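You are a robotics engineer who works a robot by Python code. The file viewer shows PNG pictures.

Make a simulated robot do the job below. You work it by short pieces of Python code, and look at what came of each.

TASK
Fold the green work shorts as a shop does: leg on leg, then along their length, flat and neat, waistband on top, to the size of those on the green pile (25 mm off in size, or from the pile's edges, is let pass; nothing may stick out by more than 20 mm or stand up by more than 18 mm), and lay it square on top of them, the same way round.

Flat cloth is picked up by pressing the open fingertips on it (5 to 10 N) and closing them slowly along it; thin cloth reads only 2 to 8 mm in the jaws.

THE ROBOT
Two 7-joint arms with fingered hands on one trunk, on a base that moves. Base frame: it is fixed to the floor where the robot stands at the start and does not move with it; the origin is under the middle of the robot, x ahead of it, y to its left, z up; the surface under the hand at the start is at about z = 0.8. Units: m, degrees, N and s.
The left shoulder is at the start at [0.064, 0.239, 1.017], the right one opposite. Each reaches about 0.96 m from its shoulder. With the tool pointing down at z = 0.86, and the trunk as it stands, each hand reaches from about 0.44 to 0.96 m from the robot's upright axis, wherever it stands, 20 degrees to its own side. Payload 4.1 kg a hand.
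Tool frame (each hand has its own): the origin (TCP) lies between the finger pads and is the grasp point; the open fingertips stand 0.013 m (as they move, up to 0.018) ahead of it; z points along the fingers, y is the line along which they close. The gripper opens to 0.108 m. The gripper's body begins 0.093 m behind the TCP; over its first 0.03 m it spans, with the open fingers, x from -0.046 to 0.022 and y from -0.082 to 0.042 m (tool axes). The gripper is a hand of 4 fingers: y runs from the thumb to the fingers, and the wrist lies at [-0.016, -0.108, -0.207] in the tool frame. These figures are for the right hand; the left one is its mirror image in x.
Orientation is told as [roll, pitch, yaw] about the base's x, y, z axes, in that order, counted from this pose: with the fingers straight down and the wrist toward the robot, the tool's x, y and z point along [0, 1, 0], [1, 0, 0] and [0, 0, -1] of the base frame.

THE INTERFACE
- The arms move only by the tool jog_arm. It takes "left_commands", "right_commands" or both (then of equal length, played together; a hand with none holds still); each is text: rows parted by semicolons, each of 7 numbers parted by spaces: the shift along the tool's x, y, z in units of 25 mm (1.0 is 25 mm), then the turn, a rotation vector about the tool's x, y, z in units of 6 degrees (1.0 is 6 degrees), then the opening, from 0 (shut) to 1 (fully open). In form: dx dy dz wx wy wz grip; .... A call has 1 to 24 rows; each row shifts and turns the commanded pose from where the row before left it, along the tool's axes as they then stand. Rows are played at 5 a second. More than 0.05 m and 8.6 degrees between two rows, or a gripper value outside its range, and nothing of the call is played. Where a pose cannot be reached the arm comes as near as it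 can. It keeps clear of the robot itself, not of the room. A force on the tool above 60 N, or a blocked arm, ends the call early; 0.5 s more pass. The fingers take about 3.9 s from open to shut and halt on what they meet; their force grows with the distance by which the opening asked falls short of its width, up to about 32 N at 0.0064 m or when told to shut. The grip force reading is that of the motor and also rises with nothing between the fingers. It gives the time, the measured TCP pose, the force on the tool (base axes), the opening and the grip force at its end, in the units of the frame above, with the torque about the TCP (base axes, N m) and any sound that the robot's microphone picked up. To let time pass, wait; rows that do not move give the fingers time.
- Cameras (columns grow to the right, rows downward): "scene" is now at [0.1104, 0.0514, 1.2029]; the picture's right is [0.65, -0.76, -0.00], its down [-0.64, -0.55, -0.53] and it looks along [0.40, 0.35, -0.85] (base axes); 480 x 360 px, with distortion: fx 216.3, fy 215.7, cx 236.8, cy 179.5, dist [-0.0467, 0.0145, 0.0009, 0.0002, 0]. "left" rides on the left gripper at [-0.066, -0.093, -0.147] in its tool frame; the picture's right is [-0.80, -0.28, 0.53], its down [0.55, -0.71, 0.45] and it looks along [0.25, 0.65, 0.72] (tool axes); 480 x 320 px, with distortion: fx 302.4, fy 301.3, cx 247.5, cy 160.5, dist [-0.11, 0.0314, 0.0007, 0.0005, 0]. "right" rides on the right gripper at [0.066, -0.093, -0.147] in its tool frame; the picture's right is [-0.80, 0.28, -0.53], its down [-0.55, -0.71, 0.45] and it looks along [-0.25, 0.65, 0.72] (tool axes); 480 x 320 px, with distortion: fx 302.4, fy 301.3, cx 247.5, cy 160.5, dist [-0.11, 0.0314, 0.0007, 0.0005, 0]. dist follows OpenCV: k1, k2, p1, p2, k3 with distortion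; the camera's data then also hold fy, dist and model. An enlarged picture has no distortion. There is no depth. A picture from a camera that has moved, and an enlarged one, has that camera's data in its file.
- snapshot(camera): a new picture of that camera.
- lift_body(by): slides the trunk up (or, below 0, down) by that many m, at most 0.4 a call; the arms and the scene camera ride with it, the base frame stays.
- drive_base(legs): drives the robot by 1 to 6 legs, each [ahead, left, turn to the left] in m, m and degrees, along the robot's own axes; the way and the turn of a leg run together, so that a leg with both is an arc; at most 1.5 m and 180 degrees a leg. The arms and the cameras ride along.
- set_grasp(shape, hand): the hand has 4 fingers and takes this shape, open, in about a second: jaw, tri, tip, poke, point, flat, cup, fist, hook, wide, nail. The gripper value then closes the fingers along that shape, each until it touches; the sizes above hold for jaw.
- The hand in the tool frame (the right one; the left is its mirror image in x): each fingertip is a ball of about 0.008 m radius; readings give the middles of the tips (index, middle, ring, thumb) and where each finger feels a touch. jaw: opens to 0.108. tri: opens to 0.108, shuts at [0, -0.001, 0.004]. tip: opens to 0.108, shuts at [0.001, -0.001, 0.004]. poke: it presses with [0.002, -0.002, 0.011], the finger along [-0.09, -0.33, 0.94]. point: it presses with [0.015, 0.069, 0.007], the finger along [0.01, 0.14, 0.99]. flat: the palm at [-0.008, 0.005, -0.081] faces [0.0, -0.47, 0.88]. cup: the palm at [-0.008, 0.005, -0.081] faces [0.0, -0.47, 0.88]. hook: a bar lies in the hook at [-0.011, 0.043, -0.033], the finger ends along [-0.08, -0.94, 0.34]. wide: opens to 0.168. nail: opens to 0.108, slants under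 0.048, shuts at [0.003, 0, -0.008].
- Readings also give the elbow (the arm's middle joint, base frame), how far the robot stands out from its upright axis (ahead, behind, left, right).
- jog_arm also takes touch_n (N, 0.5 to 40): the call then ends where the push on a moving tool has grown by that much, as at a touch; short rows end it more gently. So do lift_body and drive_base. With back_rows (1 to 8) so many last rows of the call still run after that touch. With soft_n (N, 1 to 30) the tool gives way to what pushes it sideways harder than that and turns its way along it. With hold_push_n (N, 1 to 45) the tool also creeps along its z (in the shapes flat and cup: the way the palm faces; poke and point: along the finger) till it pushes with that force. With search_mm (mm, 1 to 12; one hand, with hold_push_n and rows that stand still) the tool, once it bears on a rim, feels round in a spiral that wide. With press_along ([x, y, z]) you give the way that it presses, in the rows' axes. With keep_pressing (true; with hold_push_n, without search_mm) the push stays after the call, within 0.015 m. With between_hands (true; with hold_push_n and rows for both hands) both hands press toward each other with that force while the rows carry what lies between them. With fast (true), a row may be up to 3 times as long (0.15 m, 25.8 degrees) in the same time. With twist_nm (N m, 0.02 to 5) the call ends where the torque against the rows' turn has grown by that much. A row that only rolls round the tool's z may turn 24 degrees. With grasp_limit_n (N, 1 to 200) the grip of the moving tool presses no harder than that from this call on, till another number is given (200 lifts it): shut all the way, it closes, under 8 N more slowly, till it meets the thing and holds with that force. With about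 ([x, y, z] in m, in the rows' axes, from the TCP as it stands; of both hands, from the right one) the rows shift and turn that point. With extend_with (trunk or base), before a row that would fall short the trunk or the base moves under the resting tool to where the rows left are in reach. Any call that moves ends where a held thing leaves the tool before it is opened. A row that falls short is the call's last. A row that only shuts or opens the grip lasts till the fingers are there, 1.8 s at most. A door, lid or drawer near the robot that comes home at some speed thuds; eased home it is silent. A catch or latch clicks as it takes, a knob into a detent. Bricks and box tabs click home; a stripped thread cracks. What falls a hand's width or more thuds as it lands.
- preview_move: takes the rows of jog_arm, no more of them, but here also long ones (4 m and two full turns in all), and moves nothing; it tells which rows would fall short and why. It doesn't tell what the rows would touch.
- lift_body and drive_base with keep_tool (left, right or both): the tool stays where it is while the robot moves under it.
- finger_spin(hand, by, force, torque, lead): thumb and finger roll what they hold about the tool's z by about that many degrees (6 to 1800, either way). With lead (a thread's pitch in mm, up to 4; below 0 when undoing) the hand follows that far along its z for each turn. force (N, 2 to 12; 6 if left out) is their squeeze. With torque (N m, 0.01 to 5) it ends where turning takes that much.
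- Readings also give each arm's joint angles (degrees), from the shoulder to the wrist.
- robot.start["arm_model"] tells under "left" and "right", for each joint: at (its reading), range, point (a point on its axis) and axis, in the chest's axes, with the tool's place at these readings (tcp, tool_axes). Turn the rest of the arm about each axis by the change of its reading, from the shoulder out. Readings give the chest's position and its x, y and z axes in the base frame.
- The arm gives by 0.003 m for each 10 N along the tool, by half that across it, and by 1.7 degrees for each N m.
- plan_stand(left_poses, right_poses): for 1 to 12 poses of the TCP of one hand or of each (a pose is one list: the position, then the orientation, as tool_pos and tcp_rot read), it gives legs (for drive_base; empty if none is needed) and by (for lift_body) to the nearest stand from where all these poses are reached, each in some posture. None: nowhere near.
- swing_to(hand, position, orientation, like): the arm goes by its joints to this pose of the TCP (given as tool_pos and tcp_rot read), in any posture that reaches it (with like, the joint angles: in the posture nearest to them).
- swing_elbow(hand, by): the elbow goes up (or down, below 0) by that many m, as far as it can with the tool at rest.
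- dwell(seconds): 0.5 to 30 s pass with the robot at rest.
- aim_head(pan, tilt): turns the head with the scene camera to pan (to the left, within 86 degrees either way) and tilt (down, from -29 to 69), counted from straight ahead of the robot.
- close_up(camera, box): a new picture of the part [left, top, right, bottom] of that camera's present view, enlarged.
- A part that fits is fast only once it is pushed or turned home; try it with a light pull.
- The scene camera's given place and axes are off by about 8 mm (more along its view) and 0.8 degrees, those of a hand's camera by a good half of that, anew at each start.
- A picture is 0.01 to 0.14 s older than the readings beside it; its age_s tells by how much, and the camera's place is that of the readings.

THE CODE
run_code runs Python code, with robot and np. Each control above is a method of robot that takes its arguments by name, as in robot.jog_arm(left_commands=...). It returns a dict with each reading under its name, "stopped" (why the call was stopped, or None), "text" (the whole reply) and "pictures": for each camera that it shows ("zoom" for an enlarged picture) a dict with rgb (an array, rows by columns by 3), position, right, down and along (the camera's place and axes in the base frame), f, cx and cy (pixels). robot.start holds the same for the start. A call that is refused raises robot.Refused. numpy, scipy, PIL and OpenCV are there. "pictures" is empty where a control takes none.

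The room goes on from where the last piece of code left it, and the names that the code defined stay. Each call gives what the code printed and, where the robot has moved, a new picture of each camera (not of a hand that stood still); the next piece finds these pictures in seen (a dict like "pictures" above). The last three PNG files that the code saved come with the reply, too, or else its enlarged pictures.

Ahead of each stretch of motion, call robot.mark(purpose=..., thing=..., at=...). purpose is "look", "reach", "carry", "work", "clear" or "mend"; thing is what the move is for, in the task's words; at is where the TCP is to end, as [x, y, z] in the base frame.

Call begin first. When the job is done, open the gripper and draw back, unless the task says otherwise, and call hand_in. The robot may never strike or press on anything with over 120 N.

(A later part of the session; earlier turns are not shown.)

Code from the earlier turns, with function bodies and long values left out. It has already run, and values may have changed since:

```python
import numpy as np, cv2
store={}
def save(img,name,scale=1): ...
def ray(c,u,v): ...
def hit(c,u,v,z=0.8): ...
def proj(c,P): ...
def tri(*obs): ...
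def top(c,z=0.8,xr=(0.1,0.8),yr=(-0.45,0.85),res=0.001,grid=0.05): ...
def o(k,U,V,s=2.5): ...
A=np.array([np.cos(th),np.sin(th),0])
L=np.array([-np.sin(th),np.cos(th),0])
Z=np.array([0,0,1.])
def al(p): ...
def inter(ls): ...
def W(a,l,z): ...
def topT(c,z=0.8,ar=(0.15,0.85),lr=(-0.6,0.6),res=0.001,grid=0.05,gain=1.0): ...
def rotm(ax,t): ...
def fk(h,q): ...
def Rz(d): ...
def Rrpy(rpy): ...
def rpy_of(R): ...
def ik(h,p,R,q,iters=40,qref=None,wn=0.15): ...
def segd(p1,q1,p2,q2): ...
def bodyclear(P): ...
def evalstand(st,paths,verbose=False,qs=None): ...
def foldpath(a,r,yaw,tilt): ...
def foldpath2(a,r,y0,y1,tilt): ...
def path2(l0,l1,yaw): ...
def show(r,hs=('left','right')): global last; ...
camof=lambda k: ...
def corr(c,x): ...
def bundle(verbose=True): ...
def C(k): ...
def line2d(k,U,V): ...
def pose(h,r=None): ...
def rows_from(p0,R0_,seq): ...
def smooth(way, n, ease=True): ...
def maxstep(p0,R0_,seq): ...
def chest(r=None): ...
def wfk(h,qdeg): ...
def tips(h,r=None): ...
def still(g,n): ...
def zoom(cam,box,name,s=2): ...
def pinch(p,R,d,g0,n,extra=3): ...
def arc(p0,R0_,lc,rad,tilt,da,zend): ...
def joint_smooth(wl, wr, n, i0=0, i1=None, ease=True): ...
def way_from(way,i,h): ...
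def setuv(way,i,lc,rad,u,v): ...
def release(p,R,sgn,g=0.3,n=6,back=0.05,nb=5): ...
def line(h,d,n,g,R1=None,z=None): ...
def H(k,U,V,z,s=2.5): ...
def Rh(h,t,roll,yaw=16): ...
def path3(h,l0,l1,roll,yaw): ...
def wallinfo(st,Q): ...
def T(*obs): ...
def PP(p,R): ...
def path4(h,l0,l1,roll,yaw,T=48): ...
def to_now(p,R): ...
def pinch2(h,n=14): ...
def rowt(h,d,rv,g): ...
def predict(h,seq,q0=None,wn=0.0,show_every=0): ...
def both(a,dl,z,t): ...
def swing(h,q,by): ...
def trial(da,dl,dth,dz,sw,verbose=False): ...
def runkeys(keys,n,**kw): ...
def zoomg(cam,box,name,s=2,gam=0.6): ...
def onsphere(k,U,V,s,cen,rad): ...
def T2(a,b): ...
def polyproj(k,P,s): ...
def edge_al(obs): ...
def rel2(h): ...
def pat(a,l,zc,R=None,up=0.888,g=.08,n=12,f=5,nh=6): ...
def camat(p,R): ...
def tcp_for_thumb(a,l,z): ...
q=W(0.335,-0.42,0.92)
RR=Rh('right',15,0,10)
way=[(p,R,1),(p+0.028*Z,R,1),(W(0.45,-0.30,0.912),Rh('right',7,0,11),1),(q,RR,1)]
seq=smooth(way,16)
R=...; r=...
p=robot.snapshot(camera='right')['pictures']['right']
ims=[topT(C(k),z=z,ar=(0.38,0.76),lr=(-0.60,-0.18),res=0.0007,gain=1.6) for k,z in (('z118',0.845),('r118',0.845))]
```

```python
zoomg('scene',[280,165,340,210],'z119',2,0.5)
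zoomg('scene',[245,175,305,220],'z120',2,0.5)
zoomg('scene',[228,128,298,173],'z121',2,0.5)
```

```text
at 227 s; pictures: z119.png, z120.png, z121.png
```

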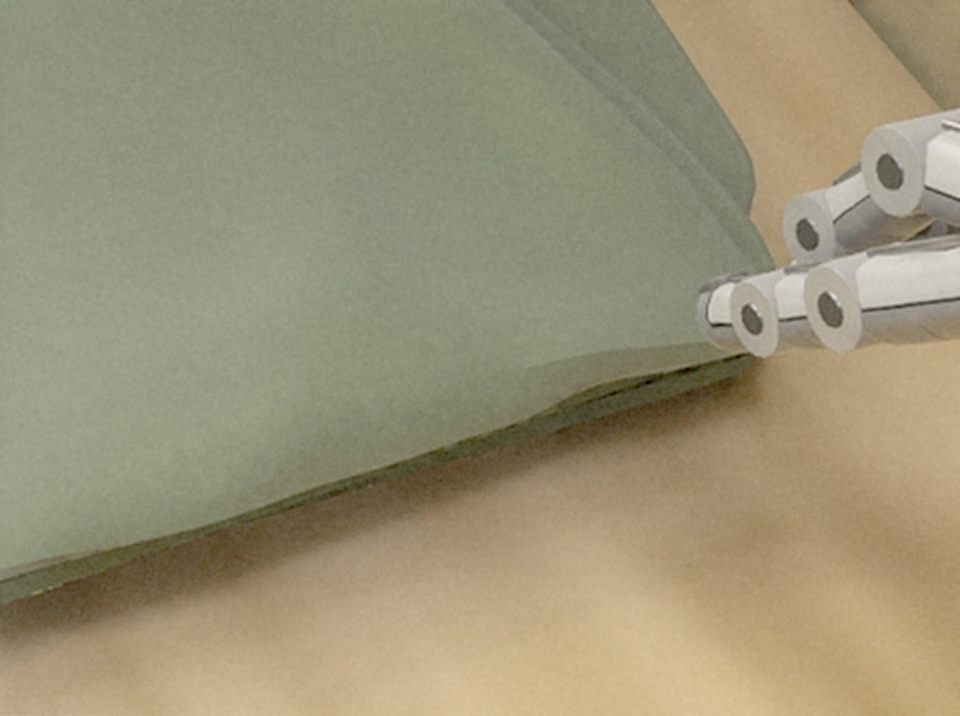

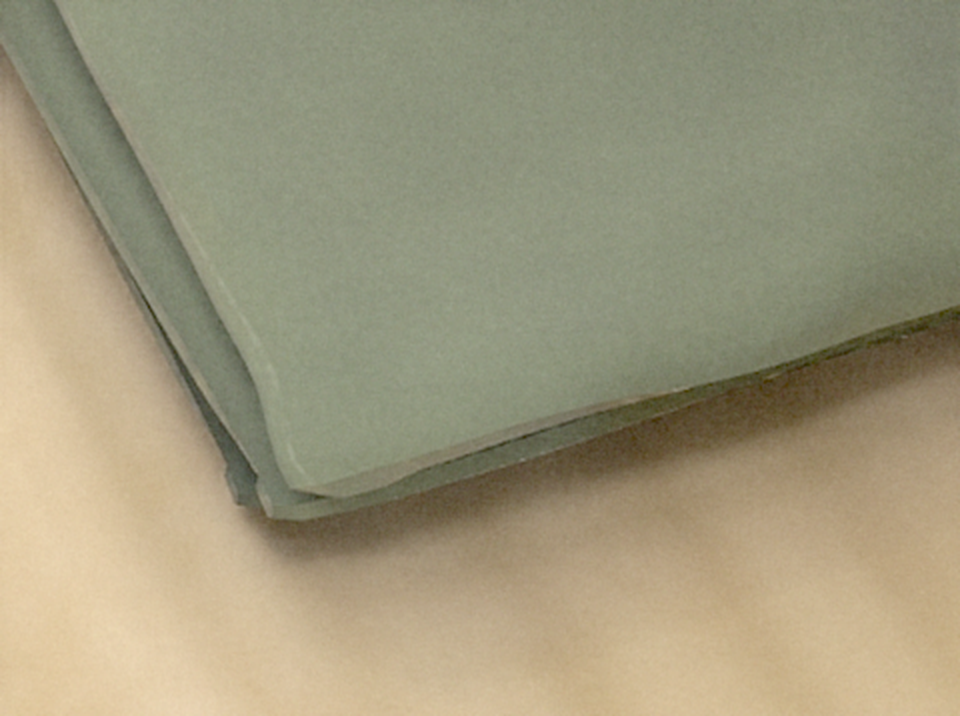

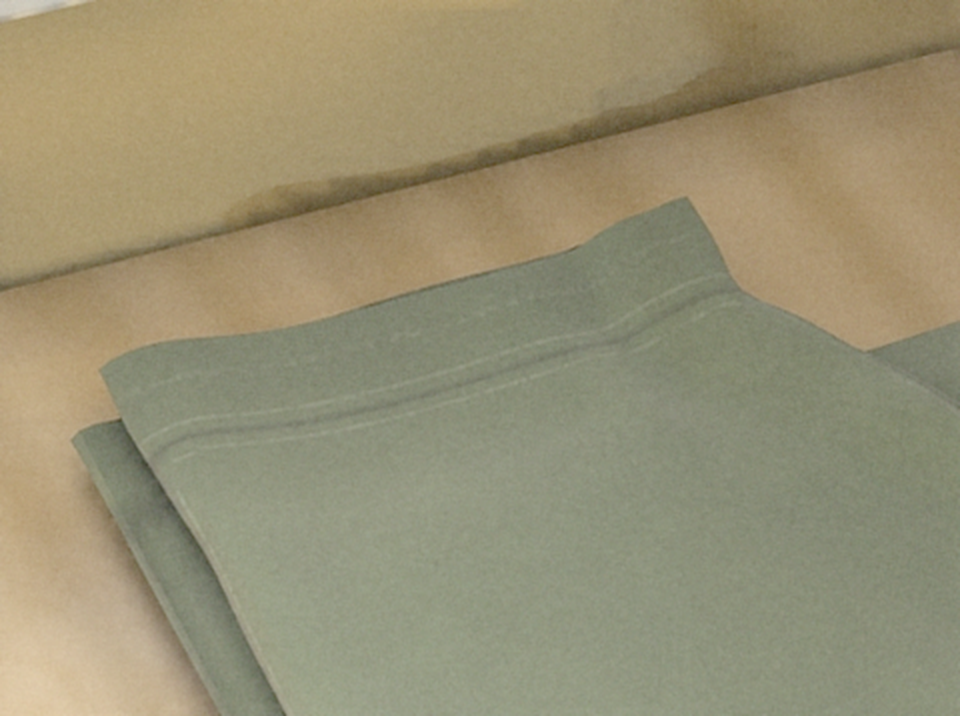

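```python
P={
'waist R corner':(('z121',688,197,2),('r121',808,367,2)),
'waist R stitch':(('z121',735,280,2),('r121',788,421,2)),
'waist crease stitch':(('z121',612,332,2),('r121',662,375,2)),
'waist crease edge':(('z121',580,244,2),('r121',686,327,2)),
'waist L corner':(('z121',101,371,2),('r121',221,25,2)),
'waist L top':(('z121',150,345,2),('r121',265,31,2)),
'near R corner':(('z114',849,483,2),('r119',708,457,2)),
'near R bump start':(('z119',520,368,2),('r119',455,250,2)),
'near R bump 2':(('z119',600,351,2),('r119',525,288,2)),
'near L corner':(('z120',291,486,2),('r120',167,173,2)),
'near mid':(('z120',690,387,2),('r120',660,448,2)),
'pile near L':(('z120',272,518,2),('r120',141,213,2)),
'pile far L':(('z121',72,438,2),('r121',154,58,2)),
}
for k,v in P.items(): print(k,T(*v))
# fold outline: heights at which the two views agree
for U,V in ((200,528),(300,495),(400,463),(500,427),(600,385),(700,362)):
    best=[]
    poly=np.array([(0,80),(130,152),(250,220),(360,280),(420,313),(480,335),(540,368),(600,410),(660,436),(708,457)],float)
    for z in np.arange(0.825,0.87,0.001):
        a_=H('z119',U,V,z,2);uv=proj(C('r119'),W(*a_)[None])[0]*2+0.5
        best.append((abs(np.interp(uv[0],poly[:,0],poly[:,1])-uv[1]),a_.round(4)))
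    print(U,min(best,key=lambda x:x[0]))
```

```text
waist R corner (array([ 0.6967, -0.4205,  0.8621]), array([0., 0.]))
waist R stitch (array([ 0.6632, -0.4197,  0.8574]), array([0., 0.]))
waist crease stitch (array([ 0.6667, -0.3826,  0.8462]), array([0.0007, 0.0007]))
waist crease edge (array([ 0.6981, -0.3849,  0.8517]), array([0.0014, 0.0014]))
waist L corner (array([ 0.708 , -0.2338,  0.8441]), array([0.0011, 0.0011]))
waist L top (array([ 0.7036, -0.2469,  0.8525]), array([0.0004, 0.0004]))
near R corner (array([ 0.4265, -0.4896,  0.8427]), array([0.0004, 0.0004]))
near R bump start (array([ 0.4331, -0.4224,  0.8525]), array([0.0013, 0.0013]))
near R bump 2 (array([ 0.4271, -0.4363,  0.8582]), array([0., 0.]))
near L corner (array([ 0.4368, -0.2321,  0.8412]), array([0.0015, 0.0015]))
near mid (array([ 0.424 , -0.3195,  0.8495]), array([0.0008, 0.0008]))
pile near L (array([ 0.4369, -0.2289,  0.8303]), array([0.0019, 0.0019]))
pile far L (array([ 0.7009, -0.2221,  0.8275]), array([0.0018, 0.0018]))
200 (np.float64(0.5782349454258622), array([ 0.4241, -0.3369,  0.845 ]))
300 (np.float64(0.41707907609605854), array([ 0.4224, -0.3601,  0.848 ]))
400 (np.float64(0.3104437191552165), array([ 0.4229, -0.3862,  0.846 ]))
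500 (np.float64(0.7596526248509576), array([ 0.4244, -0.4134,  0.844 ]))
600 (np.float64(0.47525122031311184), array([ 0.4268, -0.4414,  0.843 ]))
700 (np.float64(0.8969151681445169), array([ 0.4242, -0.4663,  0.843 ]))
at 227 s; pictures: none, as the robot has not moved
```

```python
def avgzoom(cam,box,name,n=12):
    acc=None
    for i in range(n):
        p=robot.close_up(camera=cam,box=box)['pictures']['zoom']
        acc=p['rgb'].astype(np.float32) if acc is None else acc+p['rgb']
    p=dict(p);p['f32']=acc/n;p['rgb']=(acc/n).round().astype(np.uint8);store[name]=p;return p
import time;t0=time.time()
avgzoom('scene',[255,165,325,212],'z122');avgzoom('right',[70,60,260,200],'r122')
print(time.time()-t0)
def topf(name,z,ar,lr,res):
    c=C(name);as_=np.arange(ar[1],ar[0],-res); ls=np.arange(lr[1],lr[0],-res)
    X,Y=np.meshgrid(as_,ls,indexing='ij');P=np.outer(X.ravel(),A)+np.outer(Y.ravel(),L)+Z*z
    uv=proj(c,P).astype(np.float32);g=np.log(store[name]['f32'].mean(2)+2).astype(np.float32)
    return cv2.remap(g,uv[:,0].reshape(X.shape),uv[:,1].reshape(X.shape),cv2.INTER_CUBIC,borderMode=cv2.BORDER_REPLICATE)
def bp(g,s1,s2): return cv2.GaussianBlur(g,(0,0),s1)-cv2.GaussianBlur(g,(0,0),s2)
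ims=[np.clip(128+bp(topf(k,0.855,(0.40,0.58),(-0.50,-0.22),0.0004),1.2,8)*5000,0,255).astype(np.uint8) for k in ('z122','r122')]
save(np.dstack([np.vstack(ims)]*3),'tex.png',1)
```

```text
4.750778913497925
at 227 s; pictures: tex.png
```

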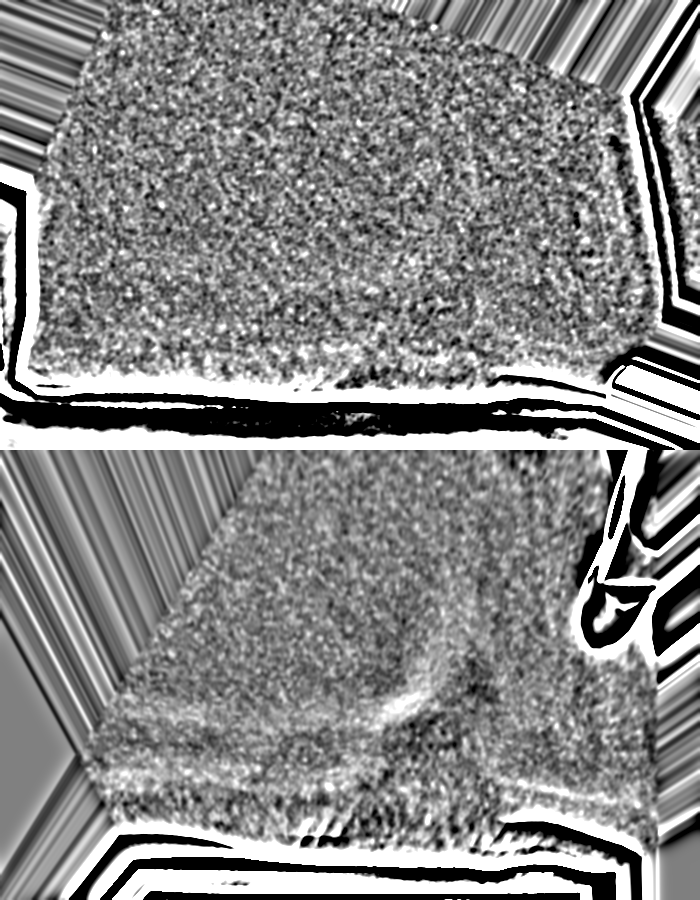

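```python
def sweep(k1,k2,ar,lr,res=0.0005,zs=np.arange(0.832,0.880,0.0007),offs=np.arange(-0.004,0.0041,0.0007),win=12):
    n=lambda g:(lambda b:b/np.sqrt(cv2.GaussianBlur(b*b,(0,0),6)+1e-7))(bp(g,1.0,3.0))
    best=None;vol=[]
    for z in zs:
        a_=n(topf(k1,z,ar,lr,res));b_=n(topf(k2,z,ar,lr,res));row=[]
        for o_ in offs:
            M=np.float32([[1,0,o_/res],[0,1,0]]);bb=cv2.warpAffine(b_,M,(b_.shape[1],b_.shape[0]),flags=cv2.INTER_LINEAR)
            row.append(cv2.GaussianBlur(a_*bb,(0,0),win)[::10,::10])
        vol.append(row)
    return np.array(vol),zs,offs
ar=(0.42,0.57);lr=(-0.49,-0.24)
vol,zs,offs=sweep('z122','r122',ar,lr)
m=vol.max((0,1));iz=vol.max(1).argmax(0);io=vol.max(0).argmax(0)
np.set_printoptions(linewidth=250)
print('l',np.round(np.arange(lr[1],lr[0],-0.005)[::3]*1000).astype(int))
for i in range(0,m.shape[0],2):
    print('%.3f'%(ar[1]-0.005*i),' '.join('%3d(%2d,%2d)'%(zs[iz[i,j]]*1000,m[i,j]*100,offs[io[i,j]]*1000) for j in range(0,m.shape[1],3)))
```

```text
l [-240 -255 -270 -285 -300 -315 -330 -345 -360 -375 -390 -405 -420 -435 -450 -465 -480]
0.570 832(13,-1) 860( 9, 3) 859(19,-1) 836(20, 0) 833(29, 0) 853(37,-2) 853(59,-2) 853(48,-1) 853(61,-1) 853(57,-1) 853(55,-1) 853(41,-1) 871(28,-4) 864(37,-2) 878(23,-1) 839(28, 0) 879(34, 3)
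0.560 860( 5, 0) 861( 9, 3) 843(11, 3) 832(15,-4) 833(16, 0) 853(46,-2) 853(57,-2) 853(41,-1) 853(49,-1) 853(57,-1) 853(48,-1) 853(46,-1) 853(21,-1) 839(28,-2) 832(17, 3) 841(16,-2) 879(20, 3)
0.550 869( 7,-1) 858(16, 3) 835(11,-1) 841(16,-4) 854(25,-3) 854(51,-3) 853(52,-2) 853(50,-1) 853(49,-1) 853(54,-1) 853(54,-1) 853(48,-1) 853(42,-1) 854(29,-1) 864(14, 3) 874(17, 2) 861(15, 3)
0.540 855(14, 3) 869(19, 0) 841(12, 2) 864(15, 3) 854(56,-3) 854(56,-3) 853(54,-2) 853(55,-2) 853(51,-2) 853(54,-1) 853(51,-1) 853(47,-1) 853(53,-1) 853(45,-1) 869(13, 2) 877(22,-1) 867(12, 0)
0.530 864(19, 0) 878(16,-4) 874(16, 3) 855(22,-4) 854(67,-3) 854(67,-3) 854(59,-3) 853(55,-2) 853(57,-2) 853(54,-1) 854(44,-1) 854(39,-1) 853(52,-1) 853(48,-1) 855(16, 0) 867(17, 0) 870(20,-1)
0.520 875(14,-1) 878(15, 0) 879(14, 0) 855(43,-4) 854(63,-3) 854(65,-3) 854(61,-3) 854(52,-2) 854(55,-2) 854(46,-2) 854(38,-1) 855(25,-1) 854(44,-1) 854(47,-1) 879(15,-1) 855(14,-3) 848(24,-3)
0.510 879(10, 3) 839(21,-1) 850(16, 1) 855(61,-4) 855(63,-4) 854(61,-3) 854(56,-3) 854(62,-2) 854(54,-2) 854(46,-2) 855(32,-1) 856(24,-1) 854(42,-1) 854(48,-1) 839(14, 3) 853(15, 2) 850(31,-2)
0.500 833(14,-3) 844(17, 1) 861(13,-2) 855(63,-4) 855(59,-4) 854(57,-3) 854(54,-3) 854(61,-2) 854(54,-2) 855(42,-2) 855(21,-1) 871(26, 3) 855(37,-1) 854(47,-1) 875(21, 0) 856(14,-1) 857(29,-1)
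0.490 873(22, 0) 853(14, 3) 856(27,-4) 855(53,-4) 855(59,-4) 855(59,-3) 855(59,-3) 855(53,-3) 854(40,-2) 855(33,-2) 859(19,-1) 860(32,-1) 855(36,-1) 854(48,-1) 855(32,-1) 832(24,-1) 862(24, 0)
0.480 866(23,-4) 833(14,-3) 857(32,-4) 855(39,-4) 855(52,-4) 855(60,-4) 855(49,-3) 855(33,-3) 856(28,-3) 856(20,-2) 861(22,-2) 860(24,-2) 855(32,-1) 855(48,-1) 855(50,-1) 868(23, 0) 845(19, 0)
0.470 843(23,-3) 841(18,-3) 857(33,-4) 857(34,-4) 857(38,-4) 857(41,-4) 857(37,-3) 857(26,-3) 857(26,-3) 860(21,-1) 862(33,-2) 860(18,-2) 856(35,-1) 855(52,-1) 855(55,-1) 875(27, 0) 848(18, 1)
0.460 832(14,-4) 858(23,-4) 858(33,-4) 858(36,-4) 858(38,-4) 857(45,-4) 858(55,-4) 858(39,-3) 860(28,-3) 862(30,-2) 862(40,-2) 860(32,-1) 856(38,-1) 856(53,-1) 855(54,-1) 857(40, 0) 843(20, 0)
0.450 849(18,-4) 858(27,-4) 858(36,-4) 859(34,-4) 859(39,-4) 859(52,-4) 859(62,-4) 860(48,-4) 861(40,-3) 862(40,-3) 861(42,-2) 860(37,-2) 857(43,-1) 856(42,-1) 856(42,-1) 857(39,-1) 857(15, 0)
0.440 841( 8, 0) 858(15,-4) 858(25,-4) 860(35,-4) 860(43,-4) 859(52,-4) 859(60,-4) 860(52,-4) 861(44,-3) 861(43,-3) 860(43,-2) 859(36,-2) 857(43,-1) 857(43,-1) 857(36,-1) 832(20, 0) 856( 8, 0)
0.430 855(10,-4) 872(16,-3) 845(30,-4) 832(36, 2) 832(41, 0) 847(39,-4) 859(42,-4) 860(33,-4) 860(37,-4) 859(38,-3) 858(35,-3) 845(28,-4) 856(36,-4) 857(53,-2) 857(40,-1) 843(18,-4) 850(22, 3)
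at 227 s; pictures: none, as the robot has not moved
```

```python
avgzoom('scene',[232,133,302,180],'z123',16);avgzoom('right',[125,0,255,100],'r123',16)
ar=(0.58,0.72);lr=(-0.46,-0.23)
vol,zs,offs=sweep('z123','r123',ar,lr,offs=np.arange(-0.005,0.0031,0.0007),win=10)
m=vol.max((0,1));iz=vol.max(1).argmax(0);io=vol.max(0).argmax(0)
print('l    ',' '.join('%7d'%x for x in np.round(np.arange(lr[1],lr[0],-0.005)[::2]*1000).astype(int)))
for i in range(0,m.shape[0],2):
    print('%.3f'%(ar[1]-0.005*i),' '.join('%3d(%2d)'%(zs[iz[i,j]]*1000,m[i,j]*100) for j in range(0,m.shape[1],2)))
zoomg('right',[195,35,255,85],'r124',2,0.5)
```

```text
l        -230    -240    -250    -260    -270    -280    -290    -300    -310    -320    -330    -340    -350    -360    -370    -380    -390    -400    -410    -420    -430    -440    -450
0.720 866(36) 842(30) 841(31) 840(39) 837(37) 837(32) 859(30) 852(31) 842(26) 871(24) 841(30) 841(29) 850(29) 843(37) 871(25) 853(29) 845(27) 835(29) 836(53) 839(28) 839(41) 856(28) 857(23)
0.710 841(38) 842(33) 852(27) 841(23) 858(26) 837(31) 837(41) 838(37) 838(35) 837(25) 837(29) 837(24) 867(21) 864(15) 849(18) 864(28) 866(21) 832(20) 842(21) 863(21) 862(15) 864(17) 843(19)
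0.700 841(37) 841(30) 852(41) 853(56) 852(29) 848(43) 848(59) 848(57) 847(47) 847(32) 849(32) 849(27) 838(25) 838(30) 850(23) 849(35) 873(21) 859(25) 841(24) 862(30) 851(33) 864(24) 869(19)
0.690 836(35) 851(18) 852(48) 851(41) 850(26) 848(42) 848(50) 848(44) 848(44) 848(37) 848(40) 848(36) 838(25) 851(29) 843(19) 850(30) 837(21) 848(24) 848(42) 862(50) 853(32) 832(20) 861(23)
0.680 843(69) 837(18) 852(33) 851(22) 840(25) 848(34) 848(46) 848(45) 848(43) 848(47) 848(49) 848(45) 849(31) 851(40) 850(33) 850(49) 850(24) 857(19) 860(30) 858(42) 836(20) 866(21) 834(20)
0.670 846(68) 852(27) 852(70) 853(39) 849(41) 848(53) 848(57) 848(60) 848(62) 848(58) 848(56) 848(54) 843(42) 850(51) 843(30) 849(35) 843(33) 859(22) 859(29) 861(41) 874(17) 866(24) 848(16)
0.660 843(70) 832(24) 852(62) 853(58) 849(51) 848(69) 848(83) 848(93) 848(95) 848(94) 848(91) 848(81) 848(67) 850(67) 850(56) 849(51) 849(34) 859(37) 859(41) 864(27) 869(21) 869(25) 846(16)
0.650 844(71) 834(24) 857(27) 858(34) 850(24) 848(33) 853(42) 848(52) 848(52) 848(56) 848(54) 853(39) 848(40) 855(28) 855(26) 850(26) 850(23) 864(25) 869(28) 859(23) 856(23) 834(20) 836(17)
0.640 847(66) 842(24) 839(24) 852(27) 850(36) 849(46) 848(38) 848(35) 869(43) 869(40) 848(42) 871(28) 849(27) 874(28) 869(19) 849(37) 849(40) 857(21) 857(23) 842(23) 856(35) 852(51) 839(19)
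0.630 849(68) 844(23) 848(21) 853(28) 851(20) 850(31) 849(26) 874(28) 874(28) 874(28) 879(23) 851(21) 850(31) 833(19) 876(28) 849(31) 850(25) 851(26) 857(19) 858(23) 860(40) 855(50) 847(15)
0.620 850(74) 844(23) 840(19) 850(23) 838(23) 846(18) 840(23) 845(25) 848(22) 852(20) 851(22) 866(20) 853(20) 850(17) 836(27) 846(24) 853(22) 852(38) 853(34) 857(27) 864(25) 857(18) 851(14)
0.610 850(68) 848(22) 856(26) 854(18) 854(31) 854(21) 861(23) 854(25) 853(31) 853(25) 853(31) 853(34) 853(37) 853(43) 854(42) 853(29) 853(30) 853(35) 853(33) 848(21) 848(16) 874(24) 876(25)
0.600 851(45) 851(16) 857(27) 855(28) 855(46) 855(46) 855(39) 855(54) 854(50) 853(48) 853(46) 854(48) 854(60) 853(59) 854(40) 853(40) 853(38) 853(55) 853(47) 851(31) 848(17) 864(24) 858(35)
0.590 869(27) 864(16) 857(32) 856(32) 855(52) 855(58) 855(63) 855(49) 854(54) 853(62) 853(60) 853(56) 853(62) 853(60) 853(59) 853(55) 853(39) 853(54) 853(55) 853(40) 855(26) 871(21) 862(29)
at 227 s; pictures: r124.png
```

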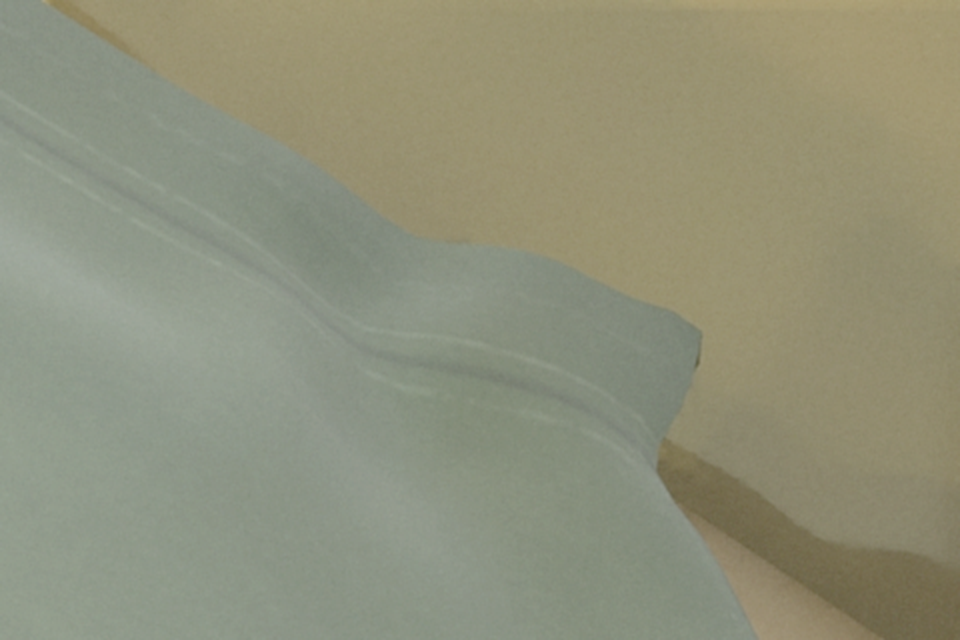

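```python
p,R=pose('right');q=W(0.335,-0.41,0.975);RR=Rh('right',24,0,10)
seq=smooth([(p,R,1),(q,RR,1)],7);out=predict('right',seq,show_every=3)
pv=robot.preview_move(right_commands=rows_from(p,R,seq))['text'];print(pv[:120])
if 'every row is in reach' in pv and min(al(o_[2][3])[1] for o_ in out)>-0.49:
    robot.mark(purpose='clear',thing='green work shorts on the pile',at=list(map(float,q)))
    r=robot.jog_arm(right_commands=rows_from(p,R,seq));show(r)
zoomg('scene',[215,110,350,215],'z125',2,0.6)
```

```text
right [ 0.334 -0.416  0.941] [-12.  44. -11. 141.  22. -59.  27.] 0.000 elb [-0.15 -0.44  0.99] fore [ 0.15 -0.36  1.08] cap [ 0.17 -0.47  1.12]
right [ 0.335 -0.411  0.969] [-13.  44.  -9. 143.  20. -57.  28.] 0.013 elb [-0.16 -0.44  0.99] fore [ 0.15 -0.36  1.09] cap [ 0.16 -0.47  1.13]
right [ 0.335 -0.41   0.975] [-13.  44.  -9. 143.  19. -56.  29.] 0.018 elb [-0.16 -0.44  0.99] fore [ 0.15 -0.36  1.09] cap [ 0.16 -0.47  1.13]
every row is in reach
right fingertips at the last pose, as now bent (base frame): [[0.491, -0.285, 0.997], [0.494, -0.3
t 228.6 stopped None base [-0.012, 0.0386, -4.5] chest [-0.0108, 0.0378, 1.2659]
  left alz [0.611  0.2009 1.0382] rpy [0.7, -10.3, -5.1] F [-1.2, 0.5, 1.7] w 0.1053 gf 0.0 
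     q [5.4, 58.8, -7.3, 142.0, 32.5, -81.8, 46.7] elb [0.316 0.522 1.068]
  right alz [ 0.335  -0.4097  0.9754] rpy [2.6, -23.9, 9.0] F [0.0, -0.5, -2.3] w 0.1069 gf 0.1 
     q [-14.0, 52.4, -13.4, 144.0, 13.7, -50.8, 39.4] elb [-0.173 -0.469  1.029]
at 229 s; pictures: scene, right, z125.png
```

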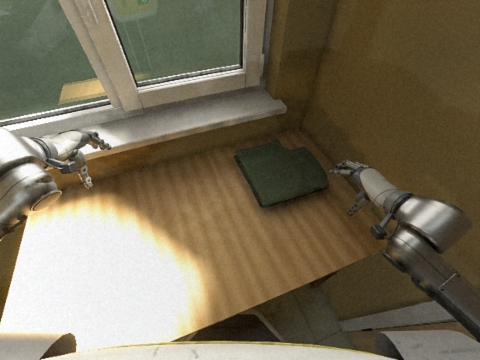

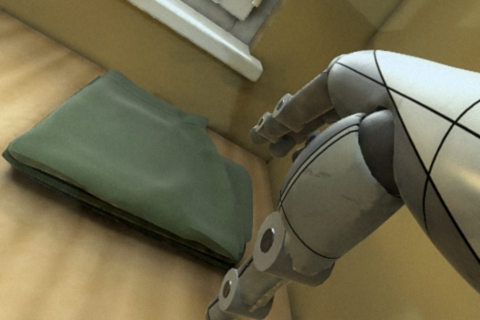

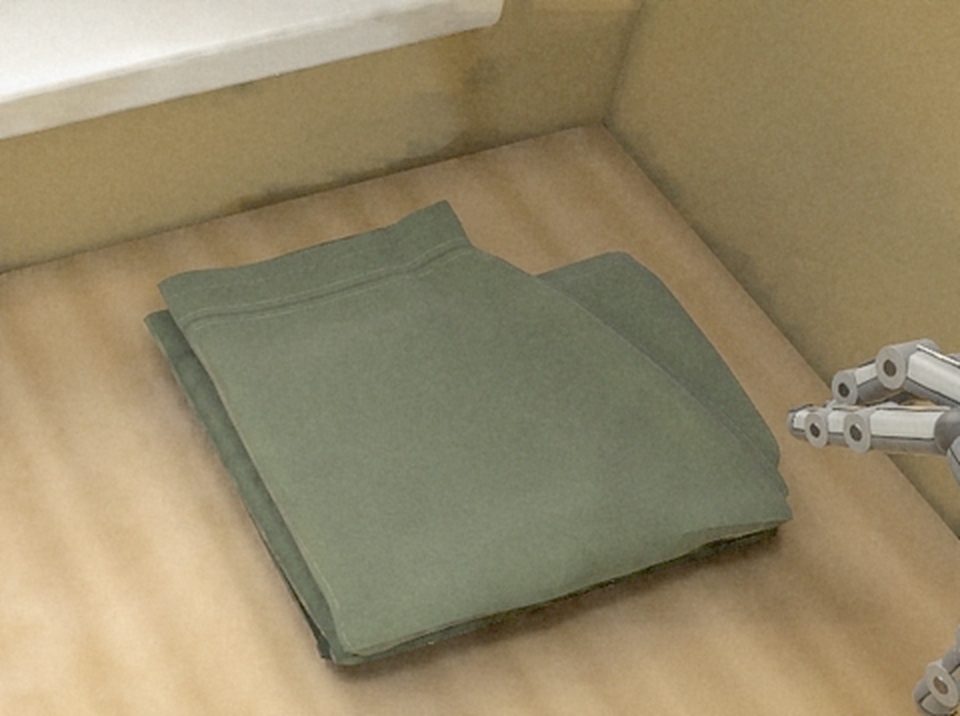

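Request:
hand_in()

```text
Handed in.
```

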